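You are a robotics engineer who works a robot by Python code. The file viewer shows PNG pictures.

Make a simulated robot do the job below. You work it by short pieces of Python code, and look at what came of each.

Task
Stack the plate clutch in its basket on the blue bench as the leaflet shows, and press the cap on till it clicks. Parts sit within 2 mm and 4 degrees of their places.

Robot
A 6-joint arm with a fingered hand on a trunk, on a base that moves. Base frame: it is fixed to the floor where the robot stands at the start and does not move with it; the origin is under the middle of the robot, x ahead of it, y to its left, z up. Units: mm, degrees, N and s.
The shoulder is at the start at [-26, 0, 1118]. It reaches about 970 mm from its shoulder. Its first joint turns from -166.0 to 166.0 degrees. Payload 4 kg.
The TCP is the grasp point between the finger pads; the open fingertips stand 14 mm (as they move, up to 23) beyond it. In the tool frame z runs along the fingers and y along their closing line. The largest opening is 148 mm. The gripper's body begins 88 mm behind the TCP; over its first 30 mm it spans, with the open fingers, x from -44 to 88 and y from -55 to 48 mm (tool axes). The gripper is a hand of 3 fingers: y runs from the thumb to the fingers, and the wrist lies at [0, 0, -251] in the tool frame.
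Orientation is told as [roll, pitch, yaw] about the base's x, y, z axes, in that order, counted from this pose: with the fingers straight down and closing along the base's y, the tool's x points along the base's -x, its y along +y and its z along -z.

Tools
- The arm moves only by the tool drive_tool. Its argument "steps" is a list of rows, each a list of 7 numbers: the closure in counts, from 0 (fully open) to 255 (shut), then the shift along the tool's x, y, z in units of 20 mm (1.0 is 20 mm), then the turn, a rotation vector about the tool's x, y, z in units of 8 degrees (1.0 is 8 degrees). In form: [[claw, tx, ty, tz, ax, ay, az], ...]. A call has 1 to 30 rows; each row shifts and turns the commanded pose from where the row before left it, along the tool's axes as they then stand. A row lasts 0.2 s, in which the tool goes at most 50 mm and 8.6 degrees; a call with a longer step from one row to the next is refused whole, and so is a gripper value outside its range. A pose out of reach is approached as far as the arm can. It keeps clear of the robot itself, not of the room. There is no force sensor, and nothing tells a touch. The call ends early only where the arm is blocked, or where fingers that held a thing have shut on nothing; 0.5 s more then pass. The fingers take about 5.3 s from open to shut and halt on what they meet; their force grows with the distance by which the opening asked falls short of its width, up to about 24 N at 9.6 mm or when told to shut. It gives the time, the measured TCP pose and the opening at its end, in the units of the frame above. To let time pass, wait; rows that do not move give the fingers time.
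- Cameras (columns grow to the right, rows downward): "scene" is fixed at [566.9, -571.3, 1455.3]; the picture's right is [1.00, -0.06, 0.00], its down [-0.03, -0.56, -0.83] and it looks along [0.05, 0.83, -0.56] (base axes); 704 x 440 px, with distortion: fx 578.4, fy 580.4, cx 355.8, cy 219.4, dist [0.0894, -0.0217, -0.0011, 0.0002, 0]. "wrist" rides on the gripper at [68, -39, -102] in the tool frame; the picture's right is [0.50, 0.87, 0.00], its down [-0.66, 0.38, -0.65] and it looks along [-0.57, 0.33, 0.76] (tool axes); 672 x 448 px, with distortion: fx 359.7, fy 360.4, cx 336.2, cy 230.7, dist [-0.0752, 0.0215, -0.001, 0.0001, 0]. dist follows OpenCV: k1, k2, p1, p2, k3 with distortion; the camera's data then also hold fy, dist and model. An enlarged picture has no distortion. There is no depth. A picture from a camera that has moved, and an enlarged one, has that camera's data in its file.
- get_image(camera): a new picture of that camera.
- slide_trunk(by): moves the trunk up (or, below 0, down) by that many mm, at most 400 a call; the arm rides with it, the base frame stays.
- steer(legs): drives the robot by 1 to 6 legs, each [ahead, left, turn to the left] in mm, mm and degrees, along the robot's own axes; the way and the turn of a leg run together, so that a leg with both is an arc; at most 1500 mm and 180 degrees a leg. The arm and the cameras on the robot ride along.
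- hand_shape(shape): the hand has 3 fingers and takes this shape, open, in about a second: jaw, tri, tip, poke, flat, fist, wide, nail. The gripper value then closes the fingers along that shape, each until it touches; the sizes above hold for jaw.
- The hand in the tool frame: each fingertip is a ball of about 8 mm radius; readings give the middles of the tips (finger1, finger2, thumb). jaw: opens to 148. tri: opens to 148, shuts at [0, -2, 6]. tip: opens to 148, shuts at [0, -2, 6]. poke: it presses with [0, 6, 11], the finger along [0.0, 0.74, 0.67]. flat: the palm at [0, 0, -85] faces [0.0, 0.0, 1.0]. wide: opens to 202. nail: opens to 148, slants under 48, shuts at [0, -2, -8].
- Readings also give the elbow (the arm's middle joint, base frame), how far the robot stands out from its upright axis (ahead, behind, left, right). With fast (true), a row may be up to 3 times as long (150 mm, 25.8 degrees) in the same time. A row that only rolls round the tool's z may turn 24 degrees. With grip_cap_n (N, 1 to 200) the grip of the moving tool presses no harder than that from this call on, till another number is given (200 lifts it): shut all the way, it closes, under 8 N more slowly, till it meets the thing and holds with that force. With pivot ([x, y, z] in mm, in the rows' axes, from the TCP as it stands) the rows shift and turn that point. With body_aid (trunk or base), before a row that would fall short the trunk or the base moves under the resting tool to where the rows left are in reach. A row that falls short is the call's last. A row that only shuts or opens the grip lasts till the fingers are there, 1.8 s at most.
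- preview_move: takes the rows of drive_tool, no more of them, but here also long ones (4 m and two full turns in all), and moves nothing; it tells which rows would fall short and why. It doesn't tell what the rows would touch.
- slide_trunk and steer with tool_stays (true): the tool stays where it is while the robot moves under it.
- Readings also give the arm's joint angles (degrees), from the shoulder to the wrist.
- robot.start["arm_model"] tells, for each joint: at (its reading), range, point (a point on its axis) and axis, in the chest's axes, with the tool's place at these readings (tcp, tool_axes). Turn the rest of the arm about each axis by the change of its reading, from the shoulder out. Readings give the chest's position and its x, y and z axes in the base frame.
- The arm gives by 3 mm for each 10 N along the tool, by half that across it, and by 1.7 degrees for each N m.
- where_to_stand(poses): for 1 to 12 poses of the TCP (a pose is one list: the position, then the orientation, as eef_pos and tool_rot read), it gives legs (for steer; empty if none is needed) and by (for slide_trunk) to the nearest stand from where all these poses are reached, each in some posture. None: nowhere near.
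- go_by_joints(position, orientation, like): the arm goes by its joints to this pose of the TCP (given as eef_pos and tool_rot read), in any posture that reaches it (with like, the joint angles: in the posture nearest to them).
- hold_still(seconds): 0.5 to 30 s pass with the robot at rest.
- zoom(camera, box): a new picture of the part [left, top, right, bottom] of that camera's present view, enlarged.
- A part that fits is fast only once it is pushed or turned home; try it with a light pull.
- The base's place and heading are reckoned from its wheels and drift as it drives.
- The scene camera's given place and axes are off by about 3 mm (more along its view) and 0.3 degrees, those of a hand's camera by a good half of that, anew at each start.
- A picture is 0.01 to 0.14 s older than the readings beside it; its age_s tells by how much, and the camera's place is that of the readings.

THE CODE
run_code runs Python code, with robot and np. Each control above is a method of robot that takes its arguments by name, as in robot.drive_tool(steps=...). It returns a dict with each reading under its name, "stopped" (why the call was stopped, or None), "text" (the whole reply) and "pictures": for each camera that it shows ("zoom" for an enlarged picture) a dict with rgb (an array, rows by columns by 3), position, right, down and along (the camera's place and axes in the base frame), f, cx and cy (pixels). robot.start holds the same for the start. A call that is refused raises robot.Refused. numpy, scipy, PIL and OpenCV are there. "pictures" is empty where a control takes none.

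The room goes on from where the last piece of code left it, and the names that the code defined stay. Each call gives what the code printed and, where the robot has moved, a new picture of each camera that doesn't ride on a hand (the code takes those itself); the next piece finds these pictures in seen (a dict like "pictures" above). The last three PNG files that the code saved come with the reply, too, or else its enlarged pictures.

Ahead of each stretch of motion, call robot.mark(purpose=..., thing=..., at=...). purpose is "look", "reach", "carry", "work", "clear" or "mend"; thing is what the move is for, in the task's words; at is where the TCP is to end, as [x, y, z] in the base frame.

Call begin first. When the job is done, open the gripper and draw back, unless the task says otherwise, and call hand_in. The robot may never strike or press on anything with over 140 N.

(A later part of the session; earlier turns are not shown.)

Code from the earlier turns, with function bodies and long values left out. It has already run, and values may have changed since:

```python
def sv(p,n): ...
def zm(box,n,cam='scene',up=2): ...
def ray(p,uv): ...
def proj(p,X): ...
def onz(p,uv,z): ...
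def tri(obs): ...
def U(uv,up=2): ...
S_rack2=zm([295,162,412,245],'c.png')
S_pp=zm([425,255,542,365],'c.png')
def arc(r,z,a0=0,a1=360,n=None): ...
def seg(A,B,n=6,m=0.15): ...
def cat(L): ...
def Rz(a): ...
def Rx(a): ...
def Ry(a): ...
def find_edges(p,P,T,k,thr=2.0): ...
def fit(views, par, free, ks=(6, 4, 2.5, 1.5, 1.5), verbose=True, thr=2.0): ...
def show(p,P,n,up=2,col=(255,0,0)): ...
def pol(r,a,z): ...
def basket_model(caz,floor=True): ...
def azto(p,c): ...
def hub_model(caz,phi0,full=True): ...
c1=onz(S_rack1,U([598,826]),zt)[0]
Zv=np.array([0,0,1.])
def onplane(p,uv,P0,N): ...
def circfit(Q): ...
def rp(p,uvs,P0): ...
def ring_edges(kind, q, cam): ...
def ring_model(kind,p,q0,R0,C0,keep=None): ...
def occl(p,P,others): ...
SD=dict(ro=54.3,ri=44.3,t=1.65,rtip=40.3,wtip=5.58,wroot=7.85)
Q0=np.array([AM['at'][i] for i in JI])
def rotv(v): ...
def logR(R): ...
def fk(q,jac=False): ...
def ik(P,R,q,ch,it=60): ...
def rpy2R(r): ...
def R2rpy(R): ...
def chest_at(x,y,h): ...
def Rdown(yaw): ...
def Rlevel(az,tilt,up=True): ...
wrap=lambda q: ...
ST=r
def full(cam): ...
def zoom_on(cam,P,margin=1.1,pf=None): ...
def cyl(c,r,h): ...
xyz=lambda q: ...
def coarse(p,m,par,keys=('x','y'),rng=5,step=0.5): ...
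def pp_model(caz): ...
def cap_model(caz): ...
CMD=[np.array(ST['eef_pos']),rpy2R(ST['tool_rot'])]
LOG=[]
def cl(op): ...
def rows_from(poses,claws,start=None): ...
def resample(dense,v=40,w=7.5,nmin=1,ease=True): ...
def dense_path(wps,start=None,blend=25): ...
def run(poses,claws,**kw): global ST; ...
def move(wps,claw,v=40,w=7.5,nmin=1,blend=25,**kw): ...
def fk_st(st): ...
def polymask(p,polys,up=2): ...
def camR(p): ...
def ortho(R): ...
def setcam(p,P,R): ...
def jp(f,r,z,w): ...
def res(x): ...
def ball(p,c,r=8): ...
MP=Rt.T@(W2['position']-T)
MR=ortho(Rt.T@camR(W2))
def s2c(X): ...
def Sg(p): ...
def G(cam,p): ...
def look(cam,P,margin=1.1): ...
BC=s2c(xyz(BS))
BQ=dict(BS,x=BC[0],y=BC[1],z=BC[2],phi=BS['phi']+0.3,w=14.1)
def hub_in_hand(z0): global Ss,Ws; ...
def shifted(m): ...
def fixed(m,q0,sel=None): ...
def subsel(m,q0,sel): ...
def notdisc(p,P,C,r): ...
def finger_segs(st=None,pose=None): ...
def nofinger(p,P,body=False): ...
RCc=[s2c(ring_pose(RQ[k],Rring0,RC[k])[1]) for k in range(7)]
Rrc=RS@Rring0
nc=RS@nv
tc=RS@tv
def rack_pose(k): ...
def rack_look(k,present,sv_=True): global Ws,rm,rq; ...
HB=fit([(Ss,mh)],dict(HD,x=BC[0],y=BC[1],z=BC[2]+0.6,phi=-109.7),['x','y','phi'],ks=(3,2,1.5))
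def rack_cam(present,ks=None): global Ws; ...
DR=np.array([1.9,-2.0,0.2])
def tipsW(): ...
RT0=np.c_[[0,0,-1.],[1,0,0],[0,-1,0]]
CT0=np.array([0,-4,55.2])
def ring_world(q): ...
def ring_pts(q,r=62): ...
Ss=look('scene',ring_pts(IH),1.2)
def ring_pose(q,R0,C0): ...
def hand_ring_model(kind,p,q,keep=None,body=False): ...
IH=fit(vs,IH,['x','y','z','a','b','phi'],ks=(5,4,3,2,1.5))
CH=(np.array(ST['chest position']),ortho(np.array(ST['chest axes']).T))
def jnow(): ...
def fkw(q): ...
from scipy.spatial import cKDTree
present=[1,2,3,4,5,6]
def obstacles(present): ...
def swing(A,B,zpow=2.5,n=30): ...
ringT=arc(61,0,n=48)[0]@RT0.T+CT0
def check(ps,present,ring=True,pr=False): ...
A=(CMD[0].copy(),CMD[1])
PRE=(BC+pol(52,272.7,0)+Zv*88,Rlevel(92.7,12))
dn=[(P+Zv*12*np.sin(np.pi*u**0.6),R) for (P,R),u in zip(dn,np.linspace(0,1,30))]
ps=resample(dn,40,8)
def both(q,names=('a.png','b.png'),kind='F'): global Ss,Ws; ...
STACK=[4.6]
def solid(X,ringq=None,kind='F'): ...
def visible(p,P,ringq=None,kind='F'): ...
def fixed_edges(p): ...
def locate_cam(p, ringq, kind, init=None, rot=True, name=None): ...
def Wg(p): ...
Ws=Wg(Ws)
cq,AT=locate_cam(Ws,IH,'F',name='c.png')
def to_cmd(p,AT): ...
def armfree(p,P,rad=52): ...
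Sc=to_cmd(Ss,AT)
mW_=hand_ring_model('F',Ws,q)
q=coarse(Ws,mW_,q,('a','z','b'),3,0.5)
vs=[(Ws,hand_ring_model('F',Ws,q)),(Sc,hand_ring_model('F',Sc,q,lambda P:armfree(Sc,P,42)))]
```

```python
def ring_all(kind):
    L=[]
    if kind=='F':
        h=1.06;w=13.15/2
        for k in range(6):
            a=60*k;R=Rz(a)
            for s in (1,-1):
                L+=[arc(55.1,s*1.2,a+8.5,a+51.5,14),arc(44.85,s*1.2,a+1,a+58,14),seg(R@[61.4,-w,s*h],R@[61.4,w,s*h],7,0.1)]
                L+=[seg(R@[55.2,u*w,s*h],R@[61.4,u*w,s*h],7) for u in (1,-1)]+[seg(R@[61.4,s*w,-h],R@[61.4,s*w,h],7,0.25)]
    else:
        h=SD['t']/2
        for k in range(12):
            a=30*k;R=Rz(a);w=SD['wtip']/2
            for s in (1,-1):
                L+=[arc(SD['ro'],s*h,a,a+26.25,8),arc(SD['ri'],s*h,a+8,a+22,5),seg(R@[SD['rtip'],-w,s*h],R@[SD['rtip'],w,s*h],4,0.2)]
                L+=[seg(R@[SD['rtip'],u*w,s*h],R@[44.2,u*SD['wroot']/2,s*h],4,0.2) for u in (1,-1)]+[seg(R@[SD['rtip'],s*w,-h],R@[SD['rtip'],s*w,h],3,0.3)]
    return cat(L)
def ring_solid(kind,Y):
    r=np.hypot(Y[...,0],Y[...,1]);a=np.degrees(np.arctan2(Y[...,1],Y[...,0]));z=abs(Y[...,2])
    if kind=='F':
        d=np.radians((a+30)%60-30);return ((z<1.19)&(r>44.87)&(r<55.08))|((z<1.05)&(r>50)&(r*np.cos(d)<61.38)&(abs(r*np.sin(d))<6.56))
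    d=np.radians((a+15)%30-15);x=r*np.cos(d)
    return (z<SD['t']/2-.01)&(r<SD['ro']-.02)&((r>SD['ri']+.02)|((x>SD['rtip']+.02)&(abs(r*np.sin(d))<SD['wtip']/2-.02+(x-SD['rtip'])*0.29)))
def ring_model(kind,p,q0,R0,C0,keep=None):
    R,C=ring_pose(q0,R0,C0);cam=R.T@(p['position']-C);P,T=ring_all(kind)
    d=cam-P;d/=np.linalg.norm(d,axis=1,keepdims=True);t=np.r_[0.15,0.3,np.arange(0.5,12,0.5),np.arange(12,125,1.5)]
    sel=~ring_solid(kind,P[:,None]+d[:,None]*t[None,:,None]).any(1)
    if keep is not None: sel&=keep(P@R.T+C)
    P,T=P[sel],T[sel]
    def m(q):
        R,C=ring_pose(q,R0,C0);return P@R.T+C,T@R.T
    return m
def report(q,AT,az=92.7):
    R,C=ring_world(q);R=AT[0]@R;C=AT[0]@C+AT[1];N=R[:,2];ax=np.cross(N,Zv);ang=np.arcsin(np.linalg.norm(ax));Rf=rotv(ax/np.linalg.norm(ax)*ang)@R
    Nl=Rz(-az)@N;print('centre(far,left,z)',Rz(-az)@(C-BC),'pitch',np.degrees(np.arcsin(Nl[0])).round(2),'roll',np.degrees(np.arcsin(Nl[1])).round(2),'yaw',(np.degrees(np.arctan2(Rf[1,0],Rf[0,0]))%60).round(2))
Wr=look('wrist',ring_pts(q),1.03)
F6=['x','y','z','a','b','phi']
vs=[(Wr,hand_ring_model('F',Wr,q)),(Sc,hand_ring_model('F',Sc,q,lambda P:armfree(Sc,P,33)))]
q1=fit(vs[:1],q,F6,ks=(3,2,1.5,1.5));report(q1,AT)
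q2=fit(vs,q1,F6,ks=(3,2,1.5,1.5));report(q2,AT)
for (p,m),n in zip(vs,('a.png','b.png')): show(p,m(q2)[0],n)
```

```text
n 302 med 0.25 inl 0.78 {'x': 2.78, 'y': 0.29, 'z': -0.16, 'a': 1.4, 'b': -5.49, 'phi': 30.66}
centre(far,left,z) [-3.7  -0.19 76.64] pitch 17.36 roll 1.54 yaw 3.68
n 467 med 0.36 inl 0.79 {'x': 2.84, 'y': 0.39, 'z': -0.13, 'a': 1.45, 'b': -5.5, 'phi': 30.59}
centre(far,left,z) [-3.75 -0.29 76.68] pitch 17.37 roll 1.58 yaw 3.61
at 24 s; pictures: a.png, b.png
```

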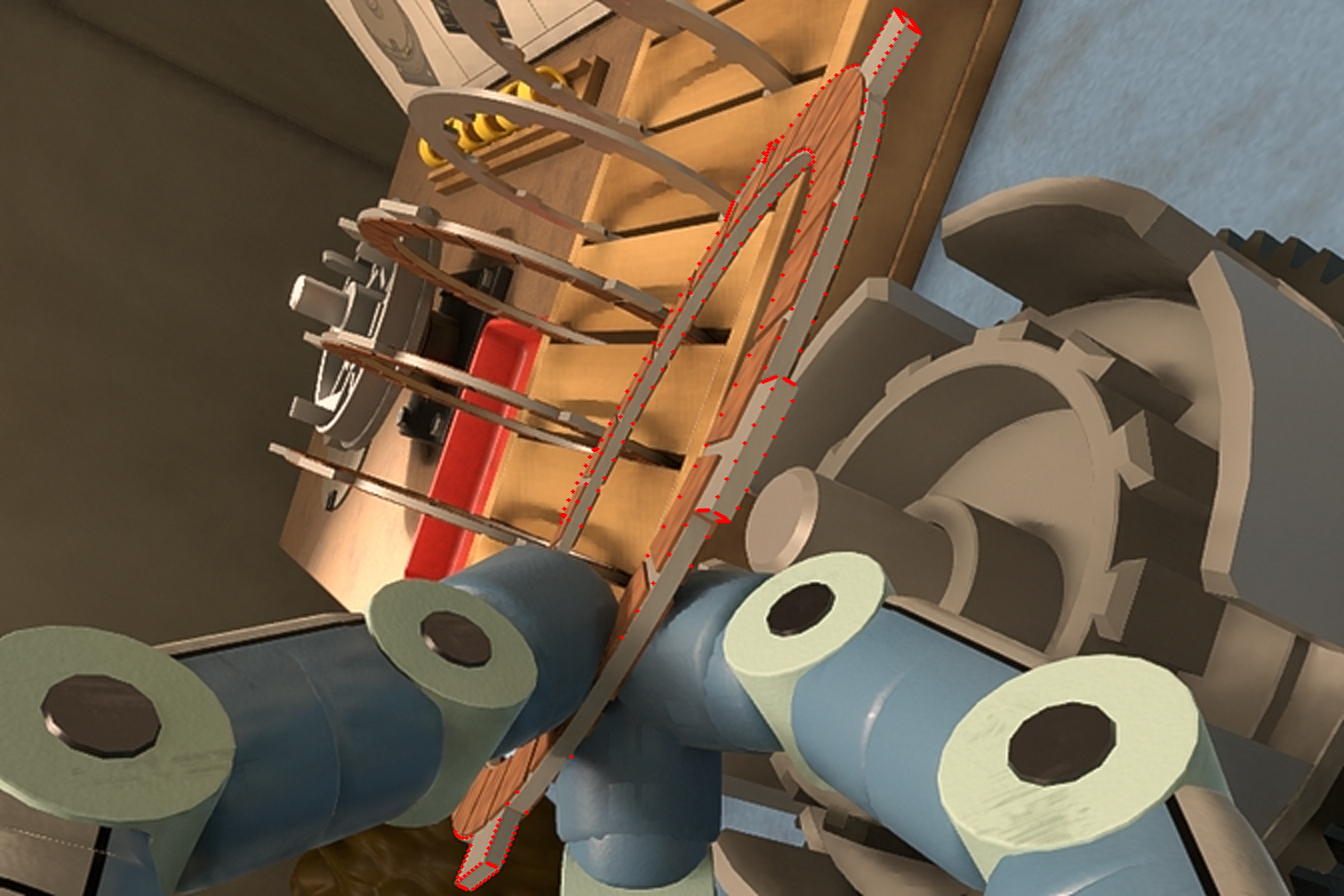

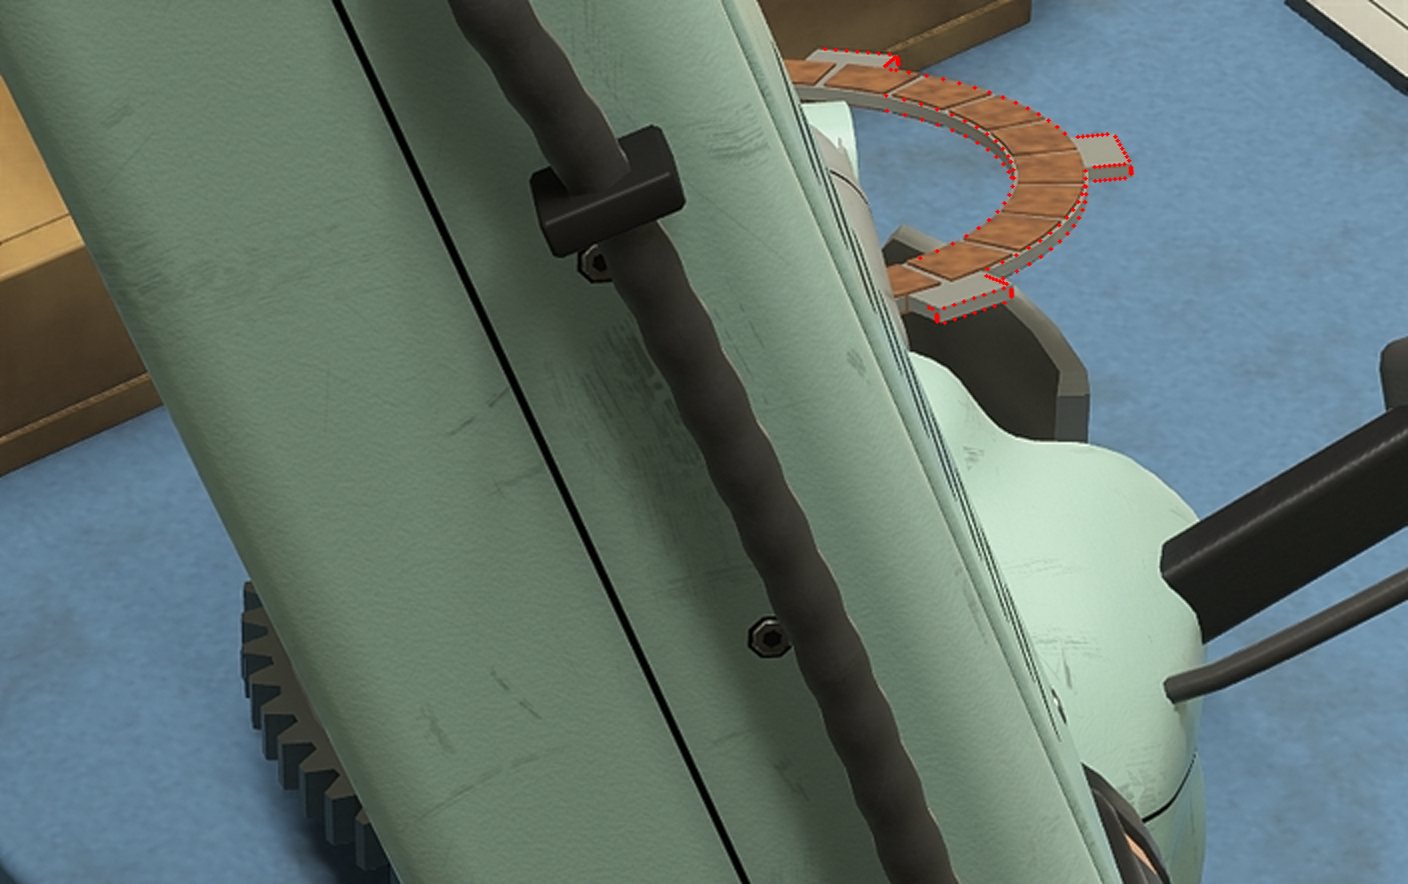

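```python
IH=q2
def target_pose(q,AT,az,pitch,e,zc,feat,centre=None):
    # az: heading of the far side; feat: angle of the ring's features from its grip direction
    Rw=Rz(az+180)@Ry(-pitch)@Rz(feat);Cw=(BC if centre is None else centre)+pol(e,az,zc)
    Rw=AT[0].T@Rw;Cw=AT[0].T@(Cw-AT[1])
    Rh,Ch=ring_pose(q,RT0,CT0);R=Rw@Rh.T;return Cw-R@Ch,R
wallP=np.vstack([arc(r,z,BQ['phi']+60*k+a,BQ['phi']+60*k+60-a,40)[0] for k in range(6) for r in (57,59,61.2) for z,a in ((29,9),(27,7),(24,7),(20,7))])+BC
wallT=cKDTree(wallP)
def fclear(pose,AT,r):
    st=dict(fingertips=[list(jp(f,r,6.2,0)) for f in range(3)])
    return min(wallT.query(AT[0]@(a+u*(b-a))+AT[1])[0]-8.5 for a,b,_ in finger_segs(st,pose) for u in np.linspace(0,1,15))
for pitch in (14,17,20,23):
    for zc in (31,33,35,37,39):
        tp=target_pose(IH,AT,92.7,pitch,1.6,zc,30);s_=np.sin(np.radians(pitch))
        print(pitch,zc,'grip z',round(zc+50*s_,1),'far',round(zc-55*s_,1),'clear',round(fclear(tp,AT,6),1),round(fclear(tp,AT,14.5),1),[round(fclear((tp[0]-tp[1][:,2]*d,tp[1]),AT,14.5),1) for d in (5,10,15)])
```

```text
14 31 grip z 43.1 far 17.7 clear -8.3 -8.3 [-8.3, -6.8, -4.4]
14 33 grip z 45.1 far 19.7 clear -7.6 -8.1 [-7.5, -5.1, -2.6]
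14 35 grip z 47.1 far 21.7 clear -5.6 -6.9 [-5.6, -3.2, -0.8]
14 37 grip z 49.1 far 23.7 clear -3.7 -5.5 [-3.7, -1.4, 1.1]
14 39 grip z 51.1 far 25.7 clear -1.7 -3.7 [-1.8, 0.5, 2.9]
17 31 grip z 45.6 far 14.9 clear -6.5 -7.8 [-6.4, -3.9, -1.4]
17 33 grip z 47.6 far 16.9 clear -4.5 -6.3 [-4.4, -2.0, 0.4]
17 35 grip z 49.6 far 18.9 clear -2.5 -4.6 [-2.6, -0.2, 2.3]
17 37 grip z 51.6 far 20.9 clear -0.5 -2.7 [-0.7, 1.7, 4.2]
17 39 grip z 53.6 far 22.9 clear 1.5 -0.8 [1.2, 3.6, 6.1]
20 31 grip z 48.1 far 12.2 clear -3.4 -5.4 [-3.3, -0.9, 1.6]
20 33 grip z 50.1 far 14.2 clear -1.4 -3.6 [-1.4, 1.0, 3.6]
20 35 grip z 52.1 far 16.2 clear 0.6 -1.7 [0.5, 2.9, 5.5]
20 37 grip z 54.1 far 18.2 clear 2.6 0.2 [2.4, 4.9, 7.4]
20 39 grip z 56.1 far 20.2 clear 4.6 2.1 [4.3, 6.8, 9.3]
23 31 grip z 50.5 far 9.5 clear -0.3 -2.6 [-0.3, 2.2, 4.8]
23 33 grip z 52.5 far 11.5 clear 1.7 -0.6 [1.6, 4.1, 6.7]
23 35 grip z 54.5 far 13.5 clear 3.7 1.3 [3.5, 6.1, 8.6]
23 37 grip z 56.5 far 15.5 clear 5.7 3.2 [5.5, 8.0, 10.6]
23 39 grip z 58.5 far 17.5 clear 7.7 5.2 [7.4, 9.9, 12.5]
at 24 s; pictures: none, as the robot has not moved
```

```python
def measure(kind,az=92.7,rng=1.0,pic=True,scene=False):
    global IH,cq,AT,Ws,Wr
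    Ws=look('wrist',np.vstack([ring_pts(IH),cyl(BC,62,29)]),1.03)
    m=hand_ring_model(kind,Ws,IH,lambda P:visible(to_b(Ws),P@AT[0].T+AT[1]))
    if rng: IH=coarse(Ws,m,IH,('a','z','b'),rng,0.5)
    IH=fit([(Ws,m)],IH,F6,ks=(4,3,2),verbose=False)
    m=hand_ring_model(kind,Ws,IH,lambda P:visible(to_b(Ws),P@AT[0].T+AT[1]))
    IH=fit([(Ws,m)],IH,F6,ks=(2,1.5,1.5))
    cq,AT=locate_cam(Ws,IH,kind,init=cq);report(IH,AT,az)
    if pic:
        P,T=fixed_edges(Ws);k=visible(Ws,P,IH,kind)&nofinger(Ws,P)
        show(Ws,[m(IH)[0],(P[k]-AT[1])@AT[0]],'a.png')
def to_b(p): return setcam(p,AT[0]@p['position']+AT[1],AT[0]@camR(p))
t1=target_pose(IH,AT,92.7,19,2.3,60,30);t2=target_pose(IH,AT,92.7,19,2.3,49,30)
move([t1,t2],255,v=12,blend=6)
measure('F')
```

```text
t 24.9 rows 4 pos [624.5 114.6 891.2] err [-0.06 -0.6   1.05] [ 0.13 -0.38 -0.06] open 4.5 [[4.2, 3.5, 4.5], [-3.6, 3.4, 3.1], [-0.6, -9.8, 5.7]] q [33.2, 54.8, 0.0, 99.3, 78.2, 84.2, 19.2] trunk [-268.0, 49.0]
n 309 med 0.27 inl 0.77 {'x': 2.81, 'y': 0.19, 'z': -0.14, 'a': 1.55, 'b': -5.93, 'phi': 30.75}
n 227 med 0.29 inl 0.77 {'x': 0.62, 'y': 0.15, 'z': 0.32, 'rx': -0.11, 'ry': 0.17, 'rz': 0.1}
centre(far,left,z) [ 4.53  0.66 47.89] pitch 19.45 roll 0.09 yaw 2.51
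at 25 s; pictures: scene, a.png
```

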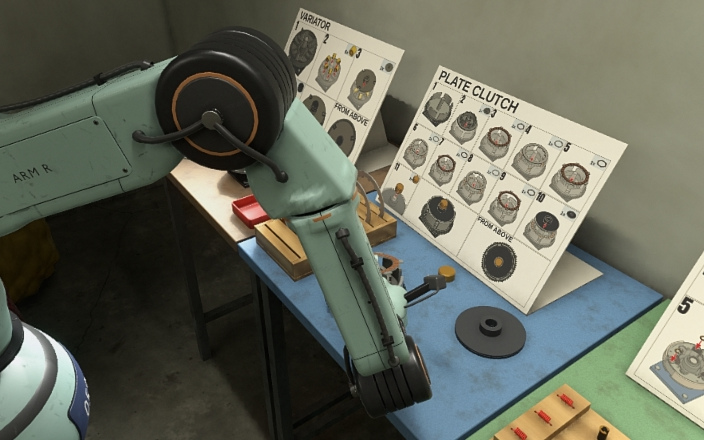

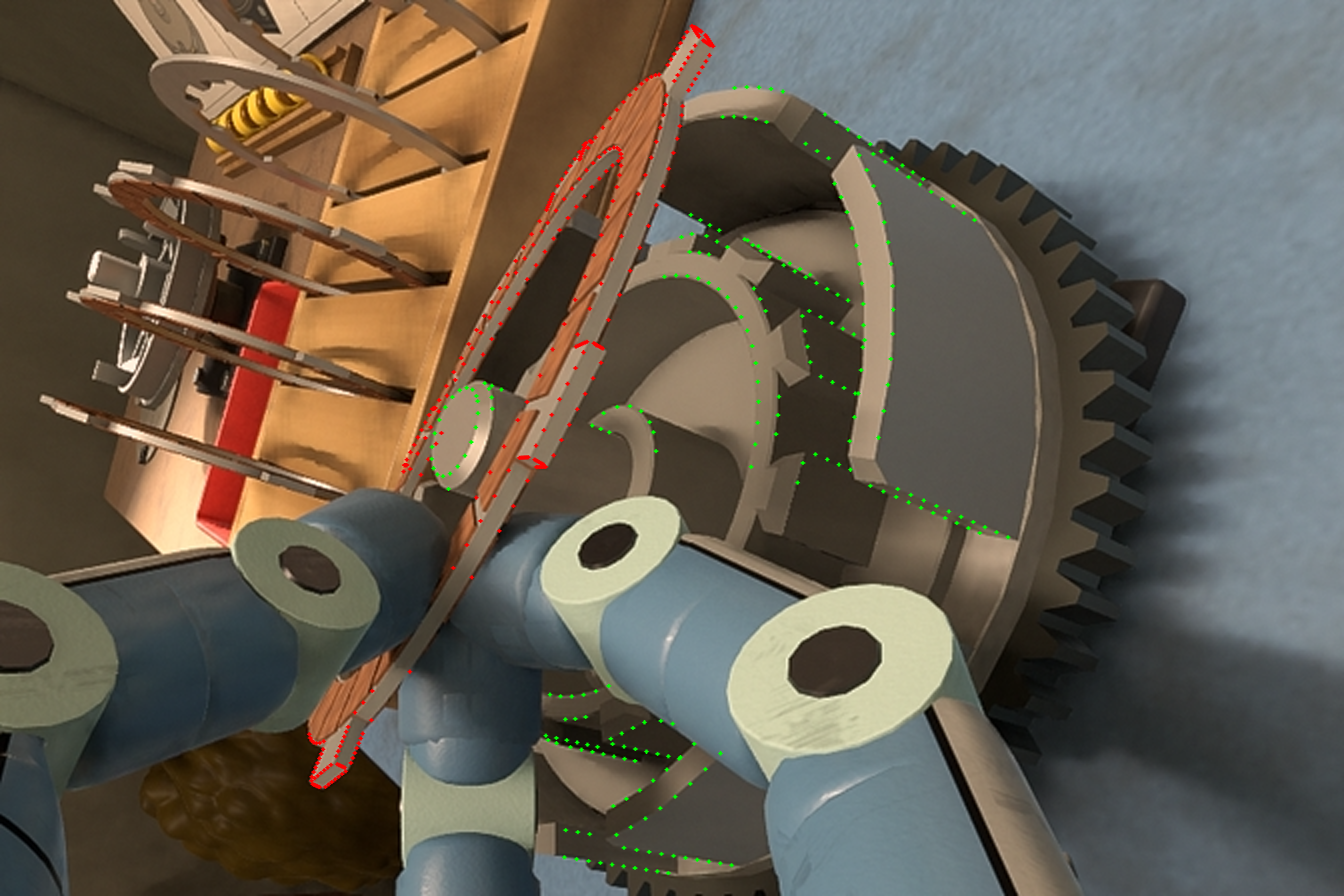

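```python
QR=[[20.0,40.8,89.6,4.2,42.2,-62.8],[19.9,43.8,89.8,4.4,39.0,-63.1],[1.7,29.5,98.7,0.3,43.6,-39.4],[1.7,36.1,99.1,0.3,36.5,-40.0],[1.7,31.4,99.1,0.3,41.2,-39.9],[-20.6,22.3,107.5,-4.3,42.5,16.0],[-19.9,25.2,108.1,-4.3,38.9,15.5],[-20.6,16.2,104.2,-3.6,51.9,15.1],[34.3,52.9,98.7,76.6,87.4,20.4],[33.2,54.8,99.3,78.2,84.2,19.2]]
qp=Q0
for (P,R,Pm,Rm),qr in zip(LOG,QR):
    qc,_=ik(P,R,qr,CH);print('dq',(qc-qp).round(1),'err',(qr-qc).round(2),'fk',fkw(qr)[0]-P);qp=qc
Ss=look('scene',np.vstack([ring_pts(IH),cyl(BC,62,29)]),1.0);Sc=to_cmd(Ss,AT);show(Sc,hand_ring_model('F',Sc,IH,lambda P:armfree(Sc,P,33))(IH)[0],'b.png')
```

```text
dq [ -0.9  31.3  -8.9   0.9 -22.5  49.5] err [ 0.1   0.01 -0.14  0.14  0.18 -0.31] fk [ 0.42 -0.48  0.56]
dq [-0.   2.8  0.4  0.3 -3.2 -0.4] err [ 0.    0.22 -0.32  0.07  0.15 -0.26] fk [ 1.02  0.28 -0.76]
dq [-18.2 -13.9   8.4  -4.    5.   23.4] err [-0.04 -0.21  0.21 -0.05 -0.21  0.03] fk [-0.18  0.16  0.94]
dq [ 0.1  6.6  0.5  0.1 -7.1 -0.8] err [-0.1  -0.21  0.13 -0.12 -0.22  0.27] fk [0.48 0.93 1.43]
dq [ 0.  -4.8 -0.2 -0.   5.   0. ] err [-0.12 -0.1   0.32 -0.09 -0.52  0.34] fk [-0.39  0.84 -0.48]
dq [-22.3  -8.9   8.4  -4.5   1.   56.1] err [-0.15 -0.31  0.28 -0.2  -0.24  0.16] fk [-0.75  0.31  1.39]
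dq [ 0.5  2.7  0.7 -0.2 -3.4 -0.2] err [ 0.06 -0.06  0.15 -0.01 -0.44 -0.17] fk [ 0.9   0.29 -0.12]
dq [-0.6 -8.9 -4.1  0.8 13.  -0.6] err [-0.08 -0.15  0.34 -0.07 -0.44  0.04] fk [-0.6   0.13 -0.44]
dq [54.6 36.3 -4.7 80.4 34.6  5.2] err [ 0.19  0.23 -0.5  -0.27  0.45  0.18] fk [ 0.95 -1.86  0.62]
dq [-0.9  2.1  0.   1.2 -2.7 -0.5] err [ 0.02 -0.02  0.1   0.11 -0.07 -0.5 ] fk [ 0.09 -0.17 -0.18]
at 25 s; pictures: b.png
```

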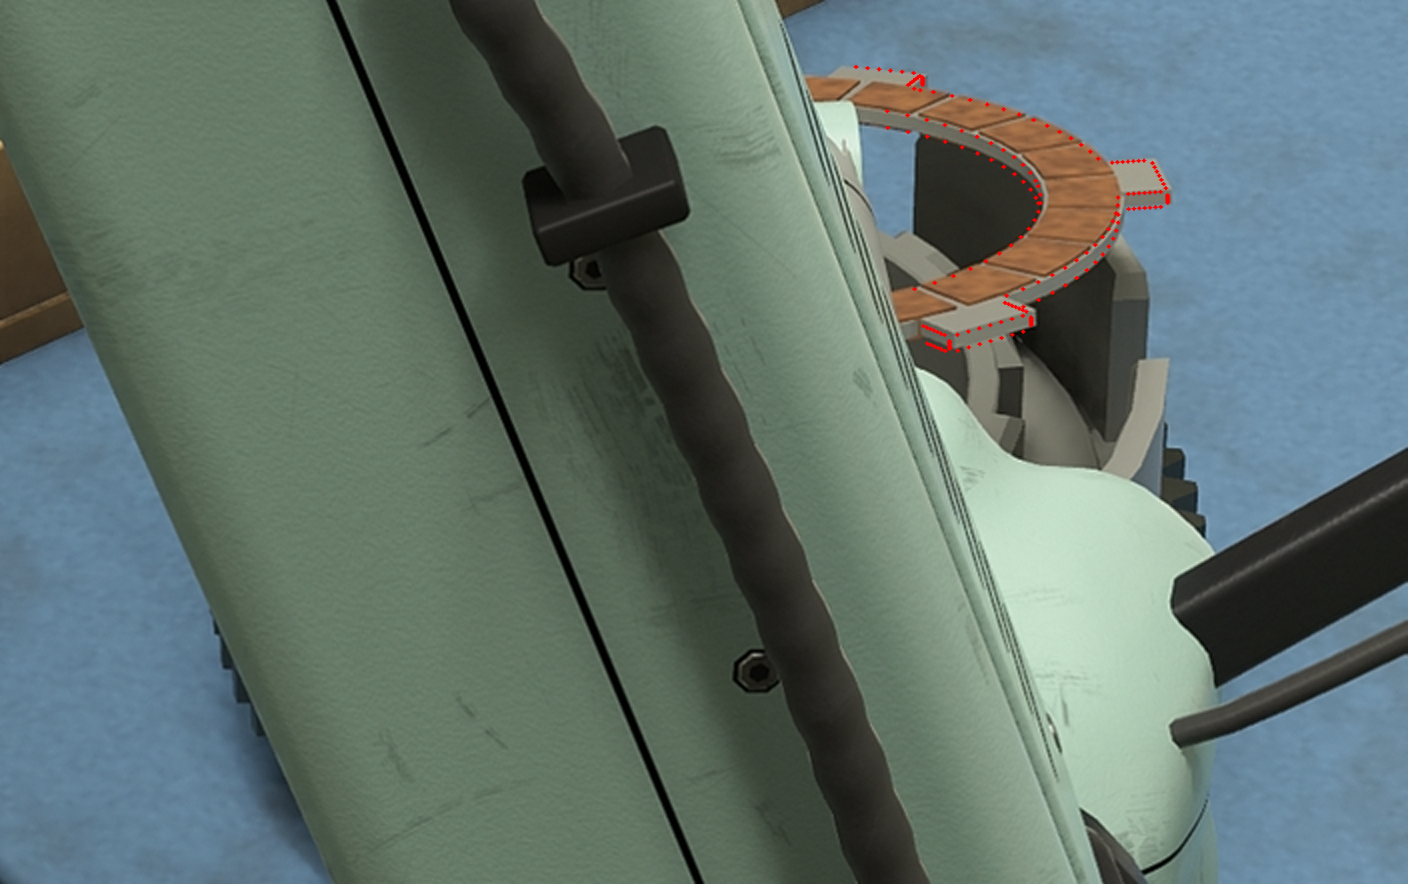

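```python
run([target_pose(IH,AT,92.7,19.3,2.8,47,30),target_pose(IH,AT,92.7,19.3,2.8,45,30)],255)
measure('F')
```

```text
t 25.6 rows 2 pos [625.2 113.9 888.1] err [-0.27  0.43  0.96] [-0.13  0.05 -0.22] open 4.5 [[4.2, 3.5, 4.5], [-3.6, 3.4, 3.1], [-0.6, -9.8, 5.7]] q [33.3, 55.4, 0.0, 98.7, 78.0, 84.3, 19.8] trunk [-268.0, 49.0]
n 295 med 0.23 inl 0.81 {'x': 2.8, 'y': 0.2, 'z': -0.13, 'a': 1.72, 'b': -6.03, 'phi': 30.81}
n 220 med 0.37 inl 0.82 {'x': 0.92, 'y': 0.45, 'z': 0.97, 'rx': 0.19, 'ry': -0.2, 'rz': 0.26}
centre(far,left,z) [ 2.6   0.16 44.27] pitch 19.68 roll -0.26 yaw 2.67
at 26 s; pictures: scene, a.png
```

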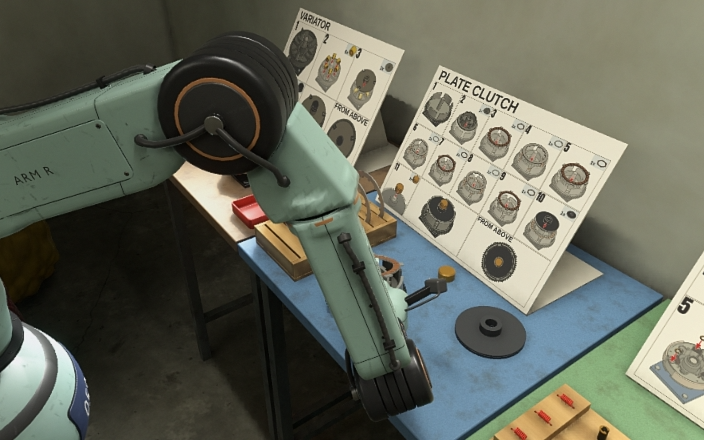

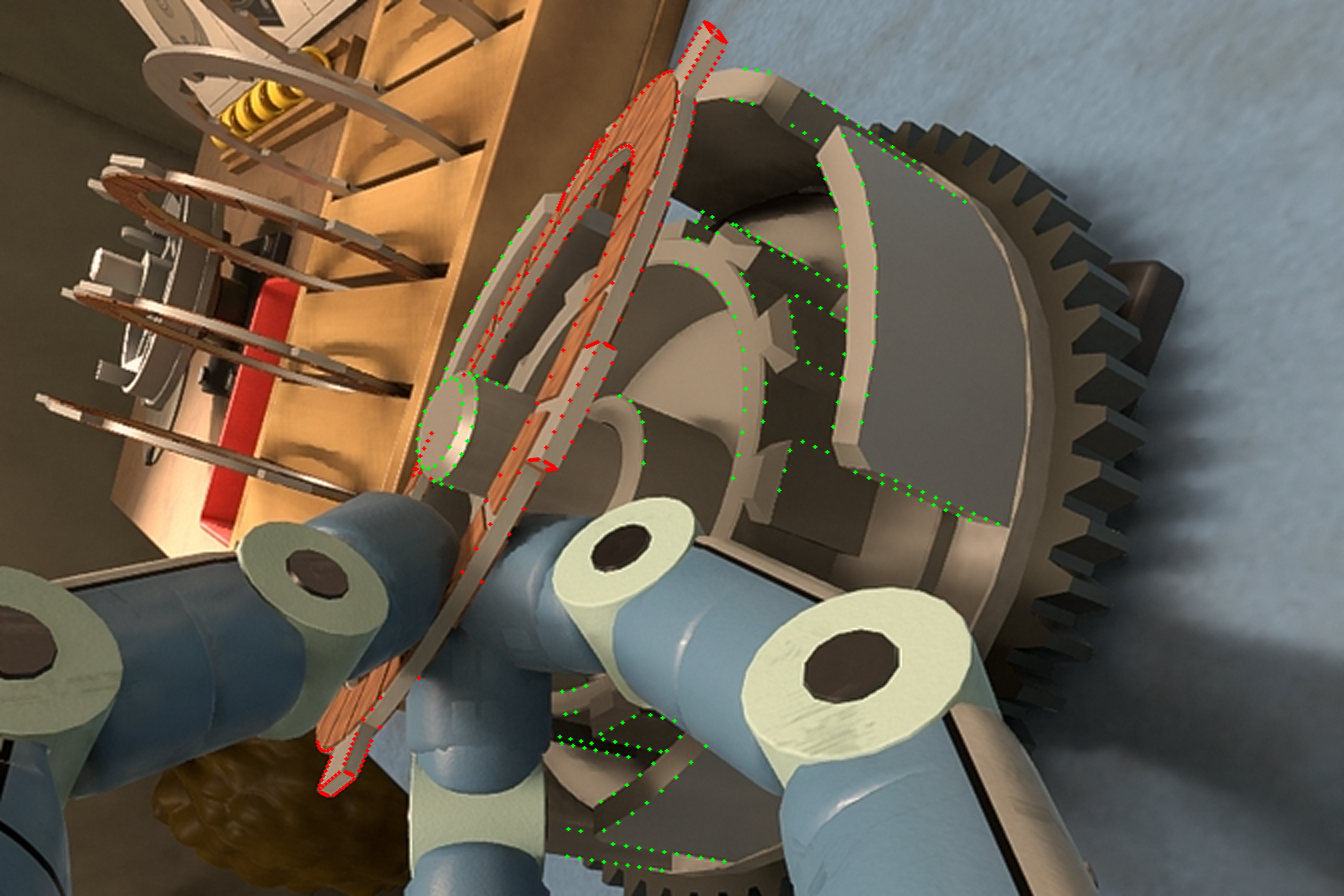

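```python
P,R=CMD[0].copy(),CMD[1]
run([(P-Zv*4,R),(P-Zv*7.8,R)],255)
measure('F')
```

```text
t 26.5 rows 2 pos [624.5 113.3 880.3] err [-0.97 -0.17  0.96] [-0.13  0.05 -0.22] open 4.7 [[4.2, 3.5, 4.5], [-3.6, 3.4, 3.1], [-0.6, -9.8, 5.7]] q [33.2, 56.5, 0.0, 98.0, 78.2, 84.2, 19.3] trunk [-268.0, 49.0]
n 270 med 0.28 inl 0.86 {'x': 2.76, 'y': -0.05, 'z': -0.19, 'a': 1.79, 'b': -6.1, 'phi': 31.04}
n 234 med 0.26 inl 0.84 {'x': 0.57, 'y': -0.46, 'z': 1.24, 'rx': 0.17, 'ry': -0.11, 'rz': 0.26}
centre(far,left,z) [ 3.47  0.06 36.08] pitch 19.74 roll -0.1 yaw 2.89
at 26 s; pictures: scene, a.png
```

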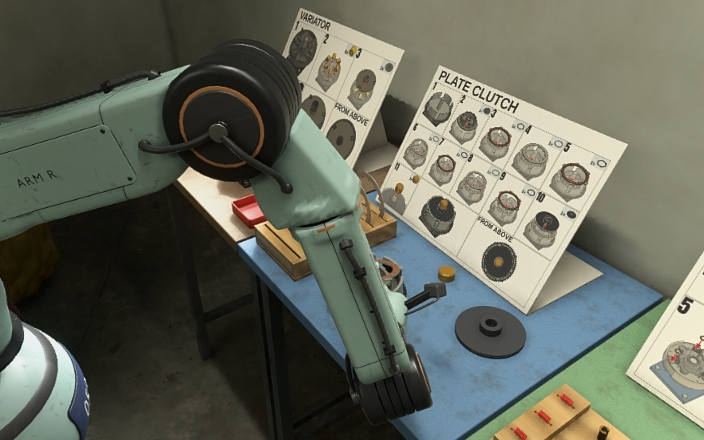

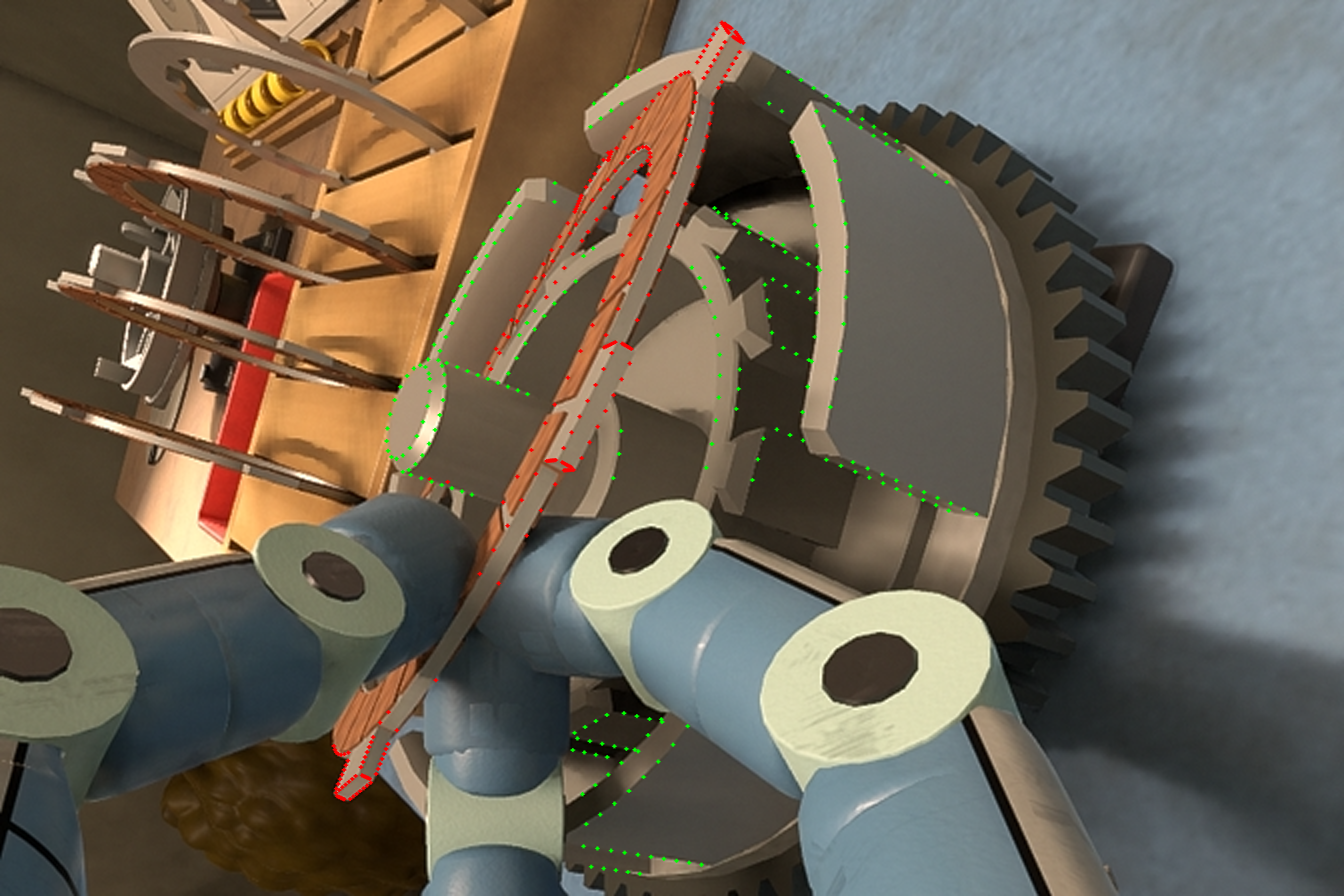

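```python
def release(thing,az=92.7,ds=(1.2,2.4,3.5,5,9,16,26),op=15):
    P,R=CMD[0].copy(),CMD[1];u=pol(1,az,0)
    robot.mark(purpose='clear',thing=thing,at=(P-u*ds[-1]).round().tolist())
    run([(P-u*d,R) for d in ds],cl(op))
    W=look('wrist',cyl(BC,64,40),1.0);show(W,np.array([BC]),'a.png');return W
Ws=release('friction plate')
```

```text
t 28.3 rows 7 pos [626.4  87.6 878.5] err [-0.3   0.1  -0.84] [-0.12 -0.15  0.28] open 15.0 [[13.0, 7.7, 4.9], [-12.5, 8.1, 5.9], [0.3, -15.3, 6.4]] q [36.0, 57.3, 0.0, 96.2, 75.2, 85.7, 19.9] trunk [-268.0, 49.0]
at 28 s; pictures: scene, a.png
```

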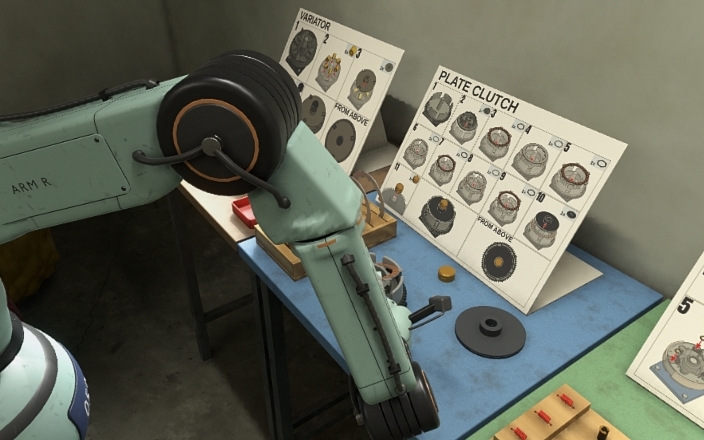

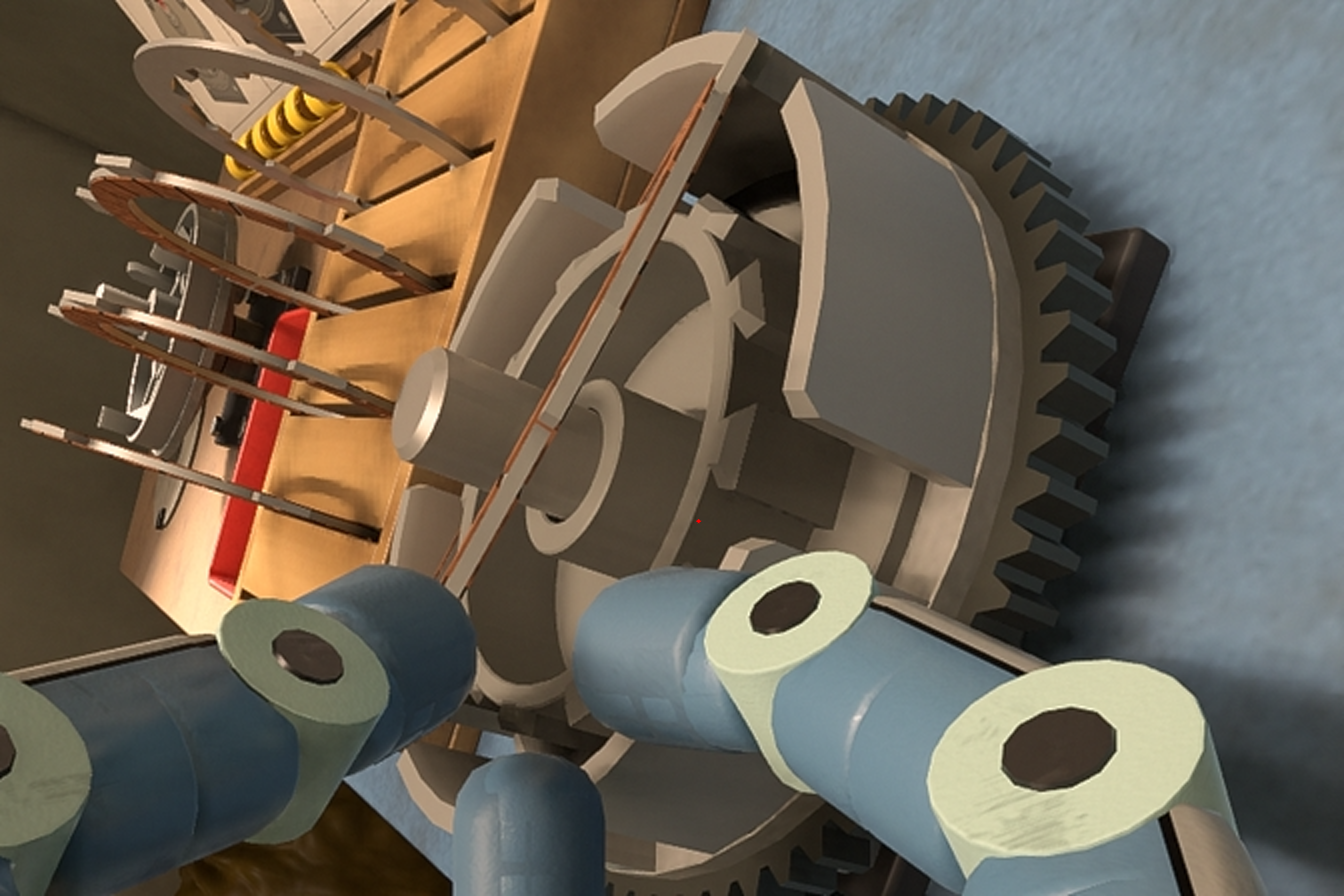

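```python
def world_ring(kind,q,pics,az=92.7,free=None,cr=None):
    R0=Rz(az+180)
    mk=lambda q:[(p,ring_model(kind,p,q,R0,BC,lambda P:visible(p,P)&nofinger(p,P)&(armfree(p,P,36) if p['rgb'].shape[1]==704 else True))) for p in pics]
    vs=mk(q)
    if cr: q=coarse(*vs[-1],q,cr,3,0.5)
    q=fit(mk(q),q,free or F6,ks=(4,3,2),verbose=False);vs=mk(q);q=fit(vs,q,free or F6,ks=(2,1.5))
    for (p,m),n in zip(vs,('a.png','b.png')): show(p,m(q)[0],n)
    return q
cq,AT=locate_cam(Ws,None,'F',init=cq)
Ss=look('scene',cyl(BC+[30,0,0],40,55),1.0)
wq=world_ring('F',dict(x=-3.2,y=0,z=32.3,a=0,b=-22,phi=30),[to_b(Ws),Ss],cr=('x','z','b'))
```

```text
n 309 med 0.32 inl 0.8 {'x': 1.14, 'y': 0.1, 'z': 1.59, 'rx': 0.19, 'ry': -0.16, 'rz': -0.28}
n 290 med 0.28 inl 0.8 {'x': -3.6, 'y': -0.23, 'z': 31.76, 'a': -0.31, 'b': -23.79, 'phi': 29.89}
at 28 s; pictures: a.png, b.png
```

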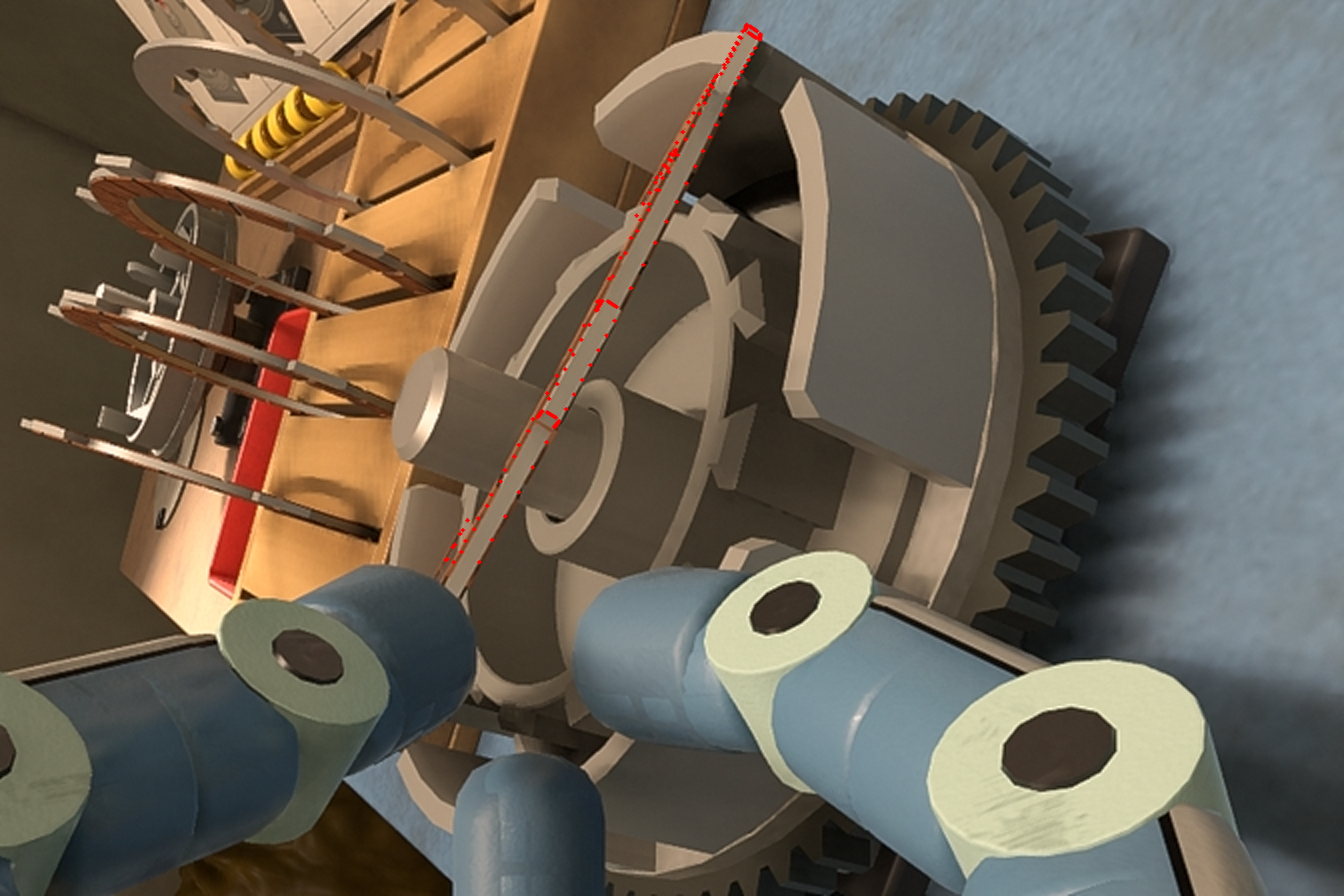

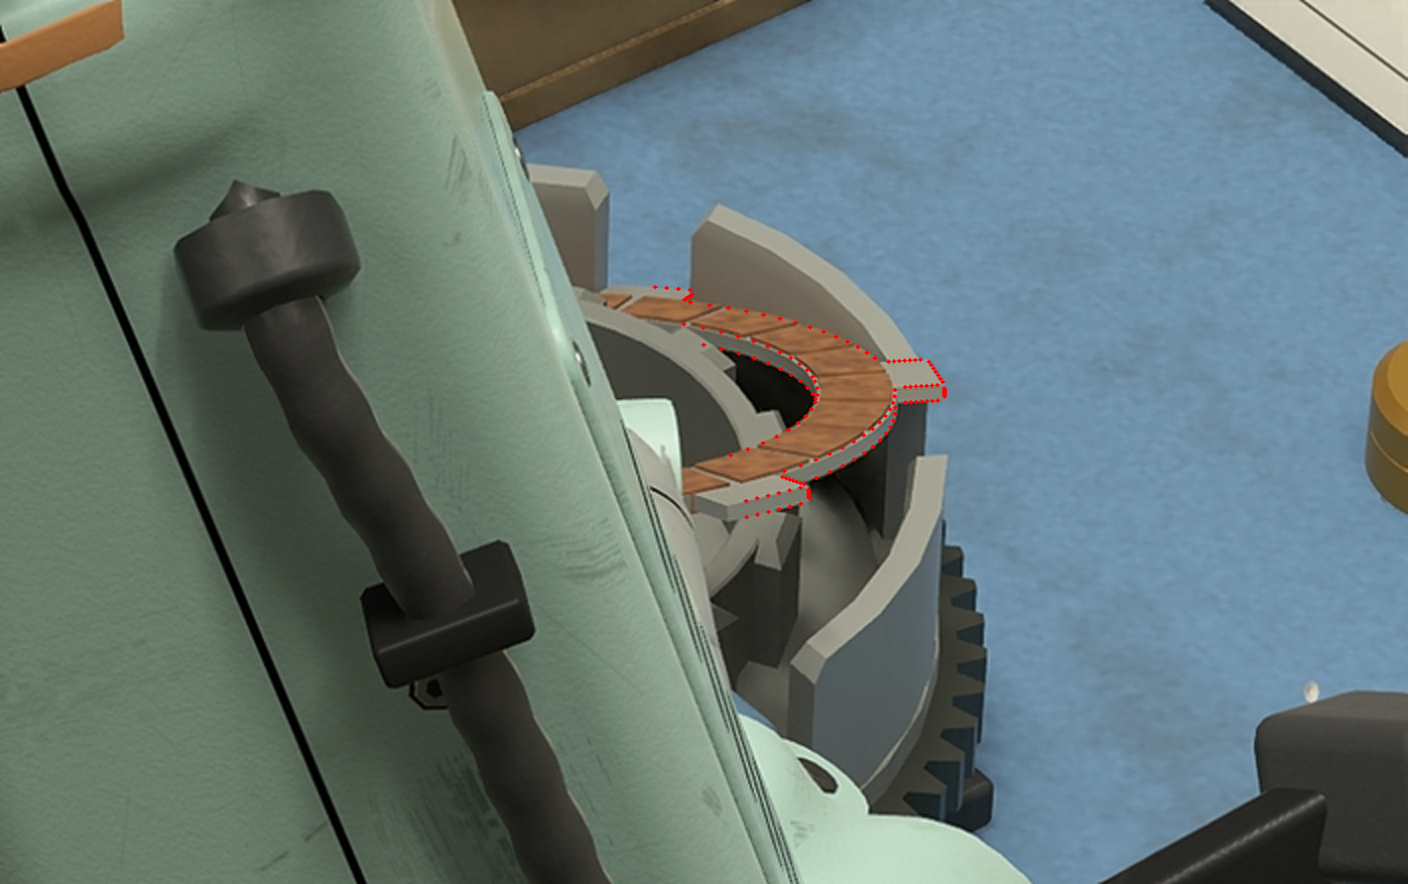

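```python
def by_ball(pts,az=92.7):
    R=CMD[1];b=R@np.mean(ST['fingertips'][:2],axis=0)*1
    return [(AT[0].T@(BC+pol(f,az,z)-AT[1])-b,R) for f,z in pts]
ps=by_ball([(-67,52),(-60,65),(-50,69),(-45,66),(-46,60),(-49,54),(-51,49),(-52,45)])
print([round(fclear(p,AT,15),1) for p in ps])
robot.mark(purpose='work',thing='friction plate',at=ps[-1][0].round().tolist())
run(ps,cl(15))
Ws=look('wrist',cyl(BC,64,40),1.0);show(Ws,np.array([BC]),'a.png');Ss=look('scene',cyl(BC+[30,0,0],40,55),1.0);show(Ss,np.array([BC]),'b.png')
```

```text
[15.2, 25.5, 26.8, 23.1, 17.4, 12.1, 7.8, 4.2]
t 30.2 rows 8 pos [626.  104.4 883.3] err [-0.78 -1.11 -0.47] [-0.12 -0.15  0.28] open 15.0 [[13.0, 7.7, 4.9], [-12.5, 8.1, 5.9], [0.3, -15.3, 6.4]] q [34.2, 56.3, 0.0, 97.3, 76.7, 85.0, 20.0] trunk [-268.0, 49.0]
at 30 s; pictures: scene, a.png, b.png
```

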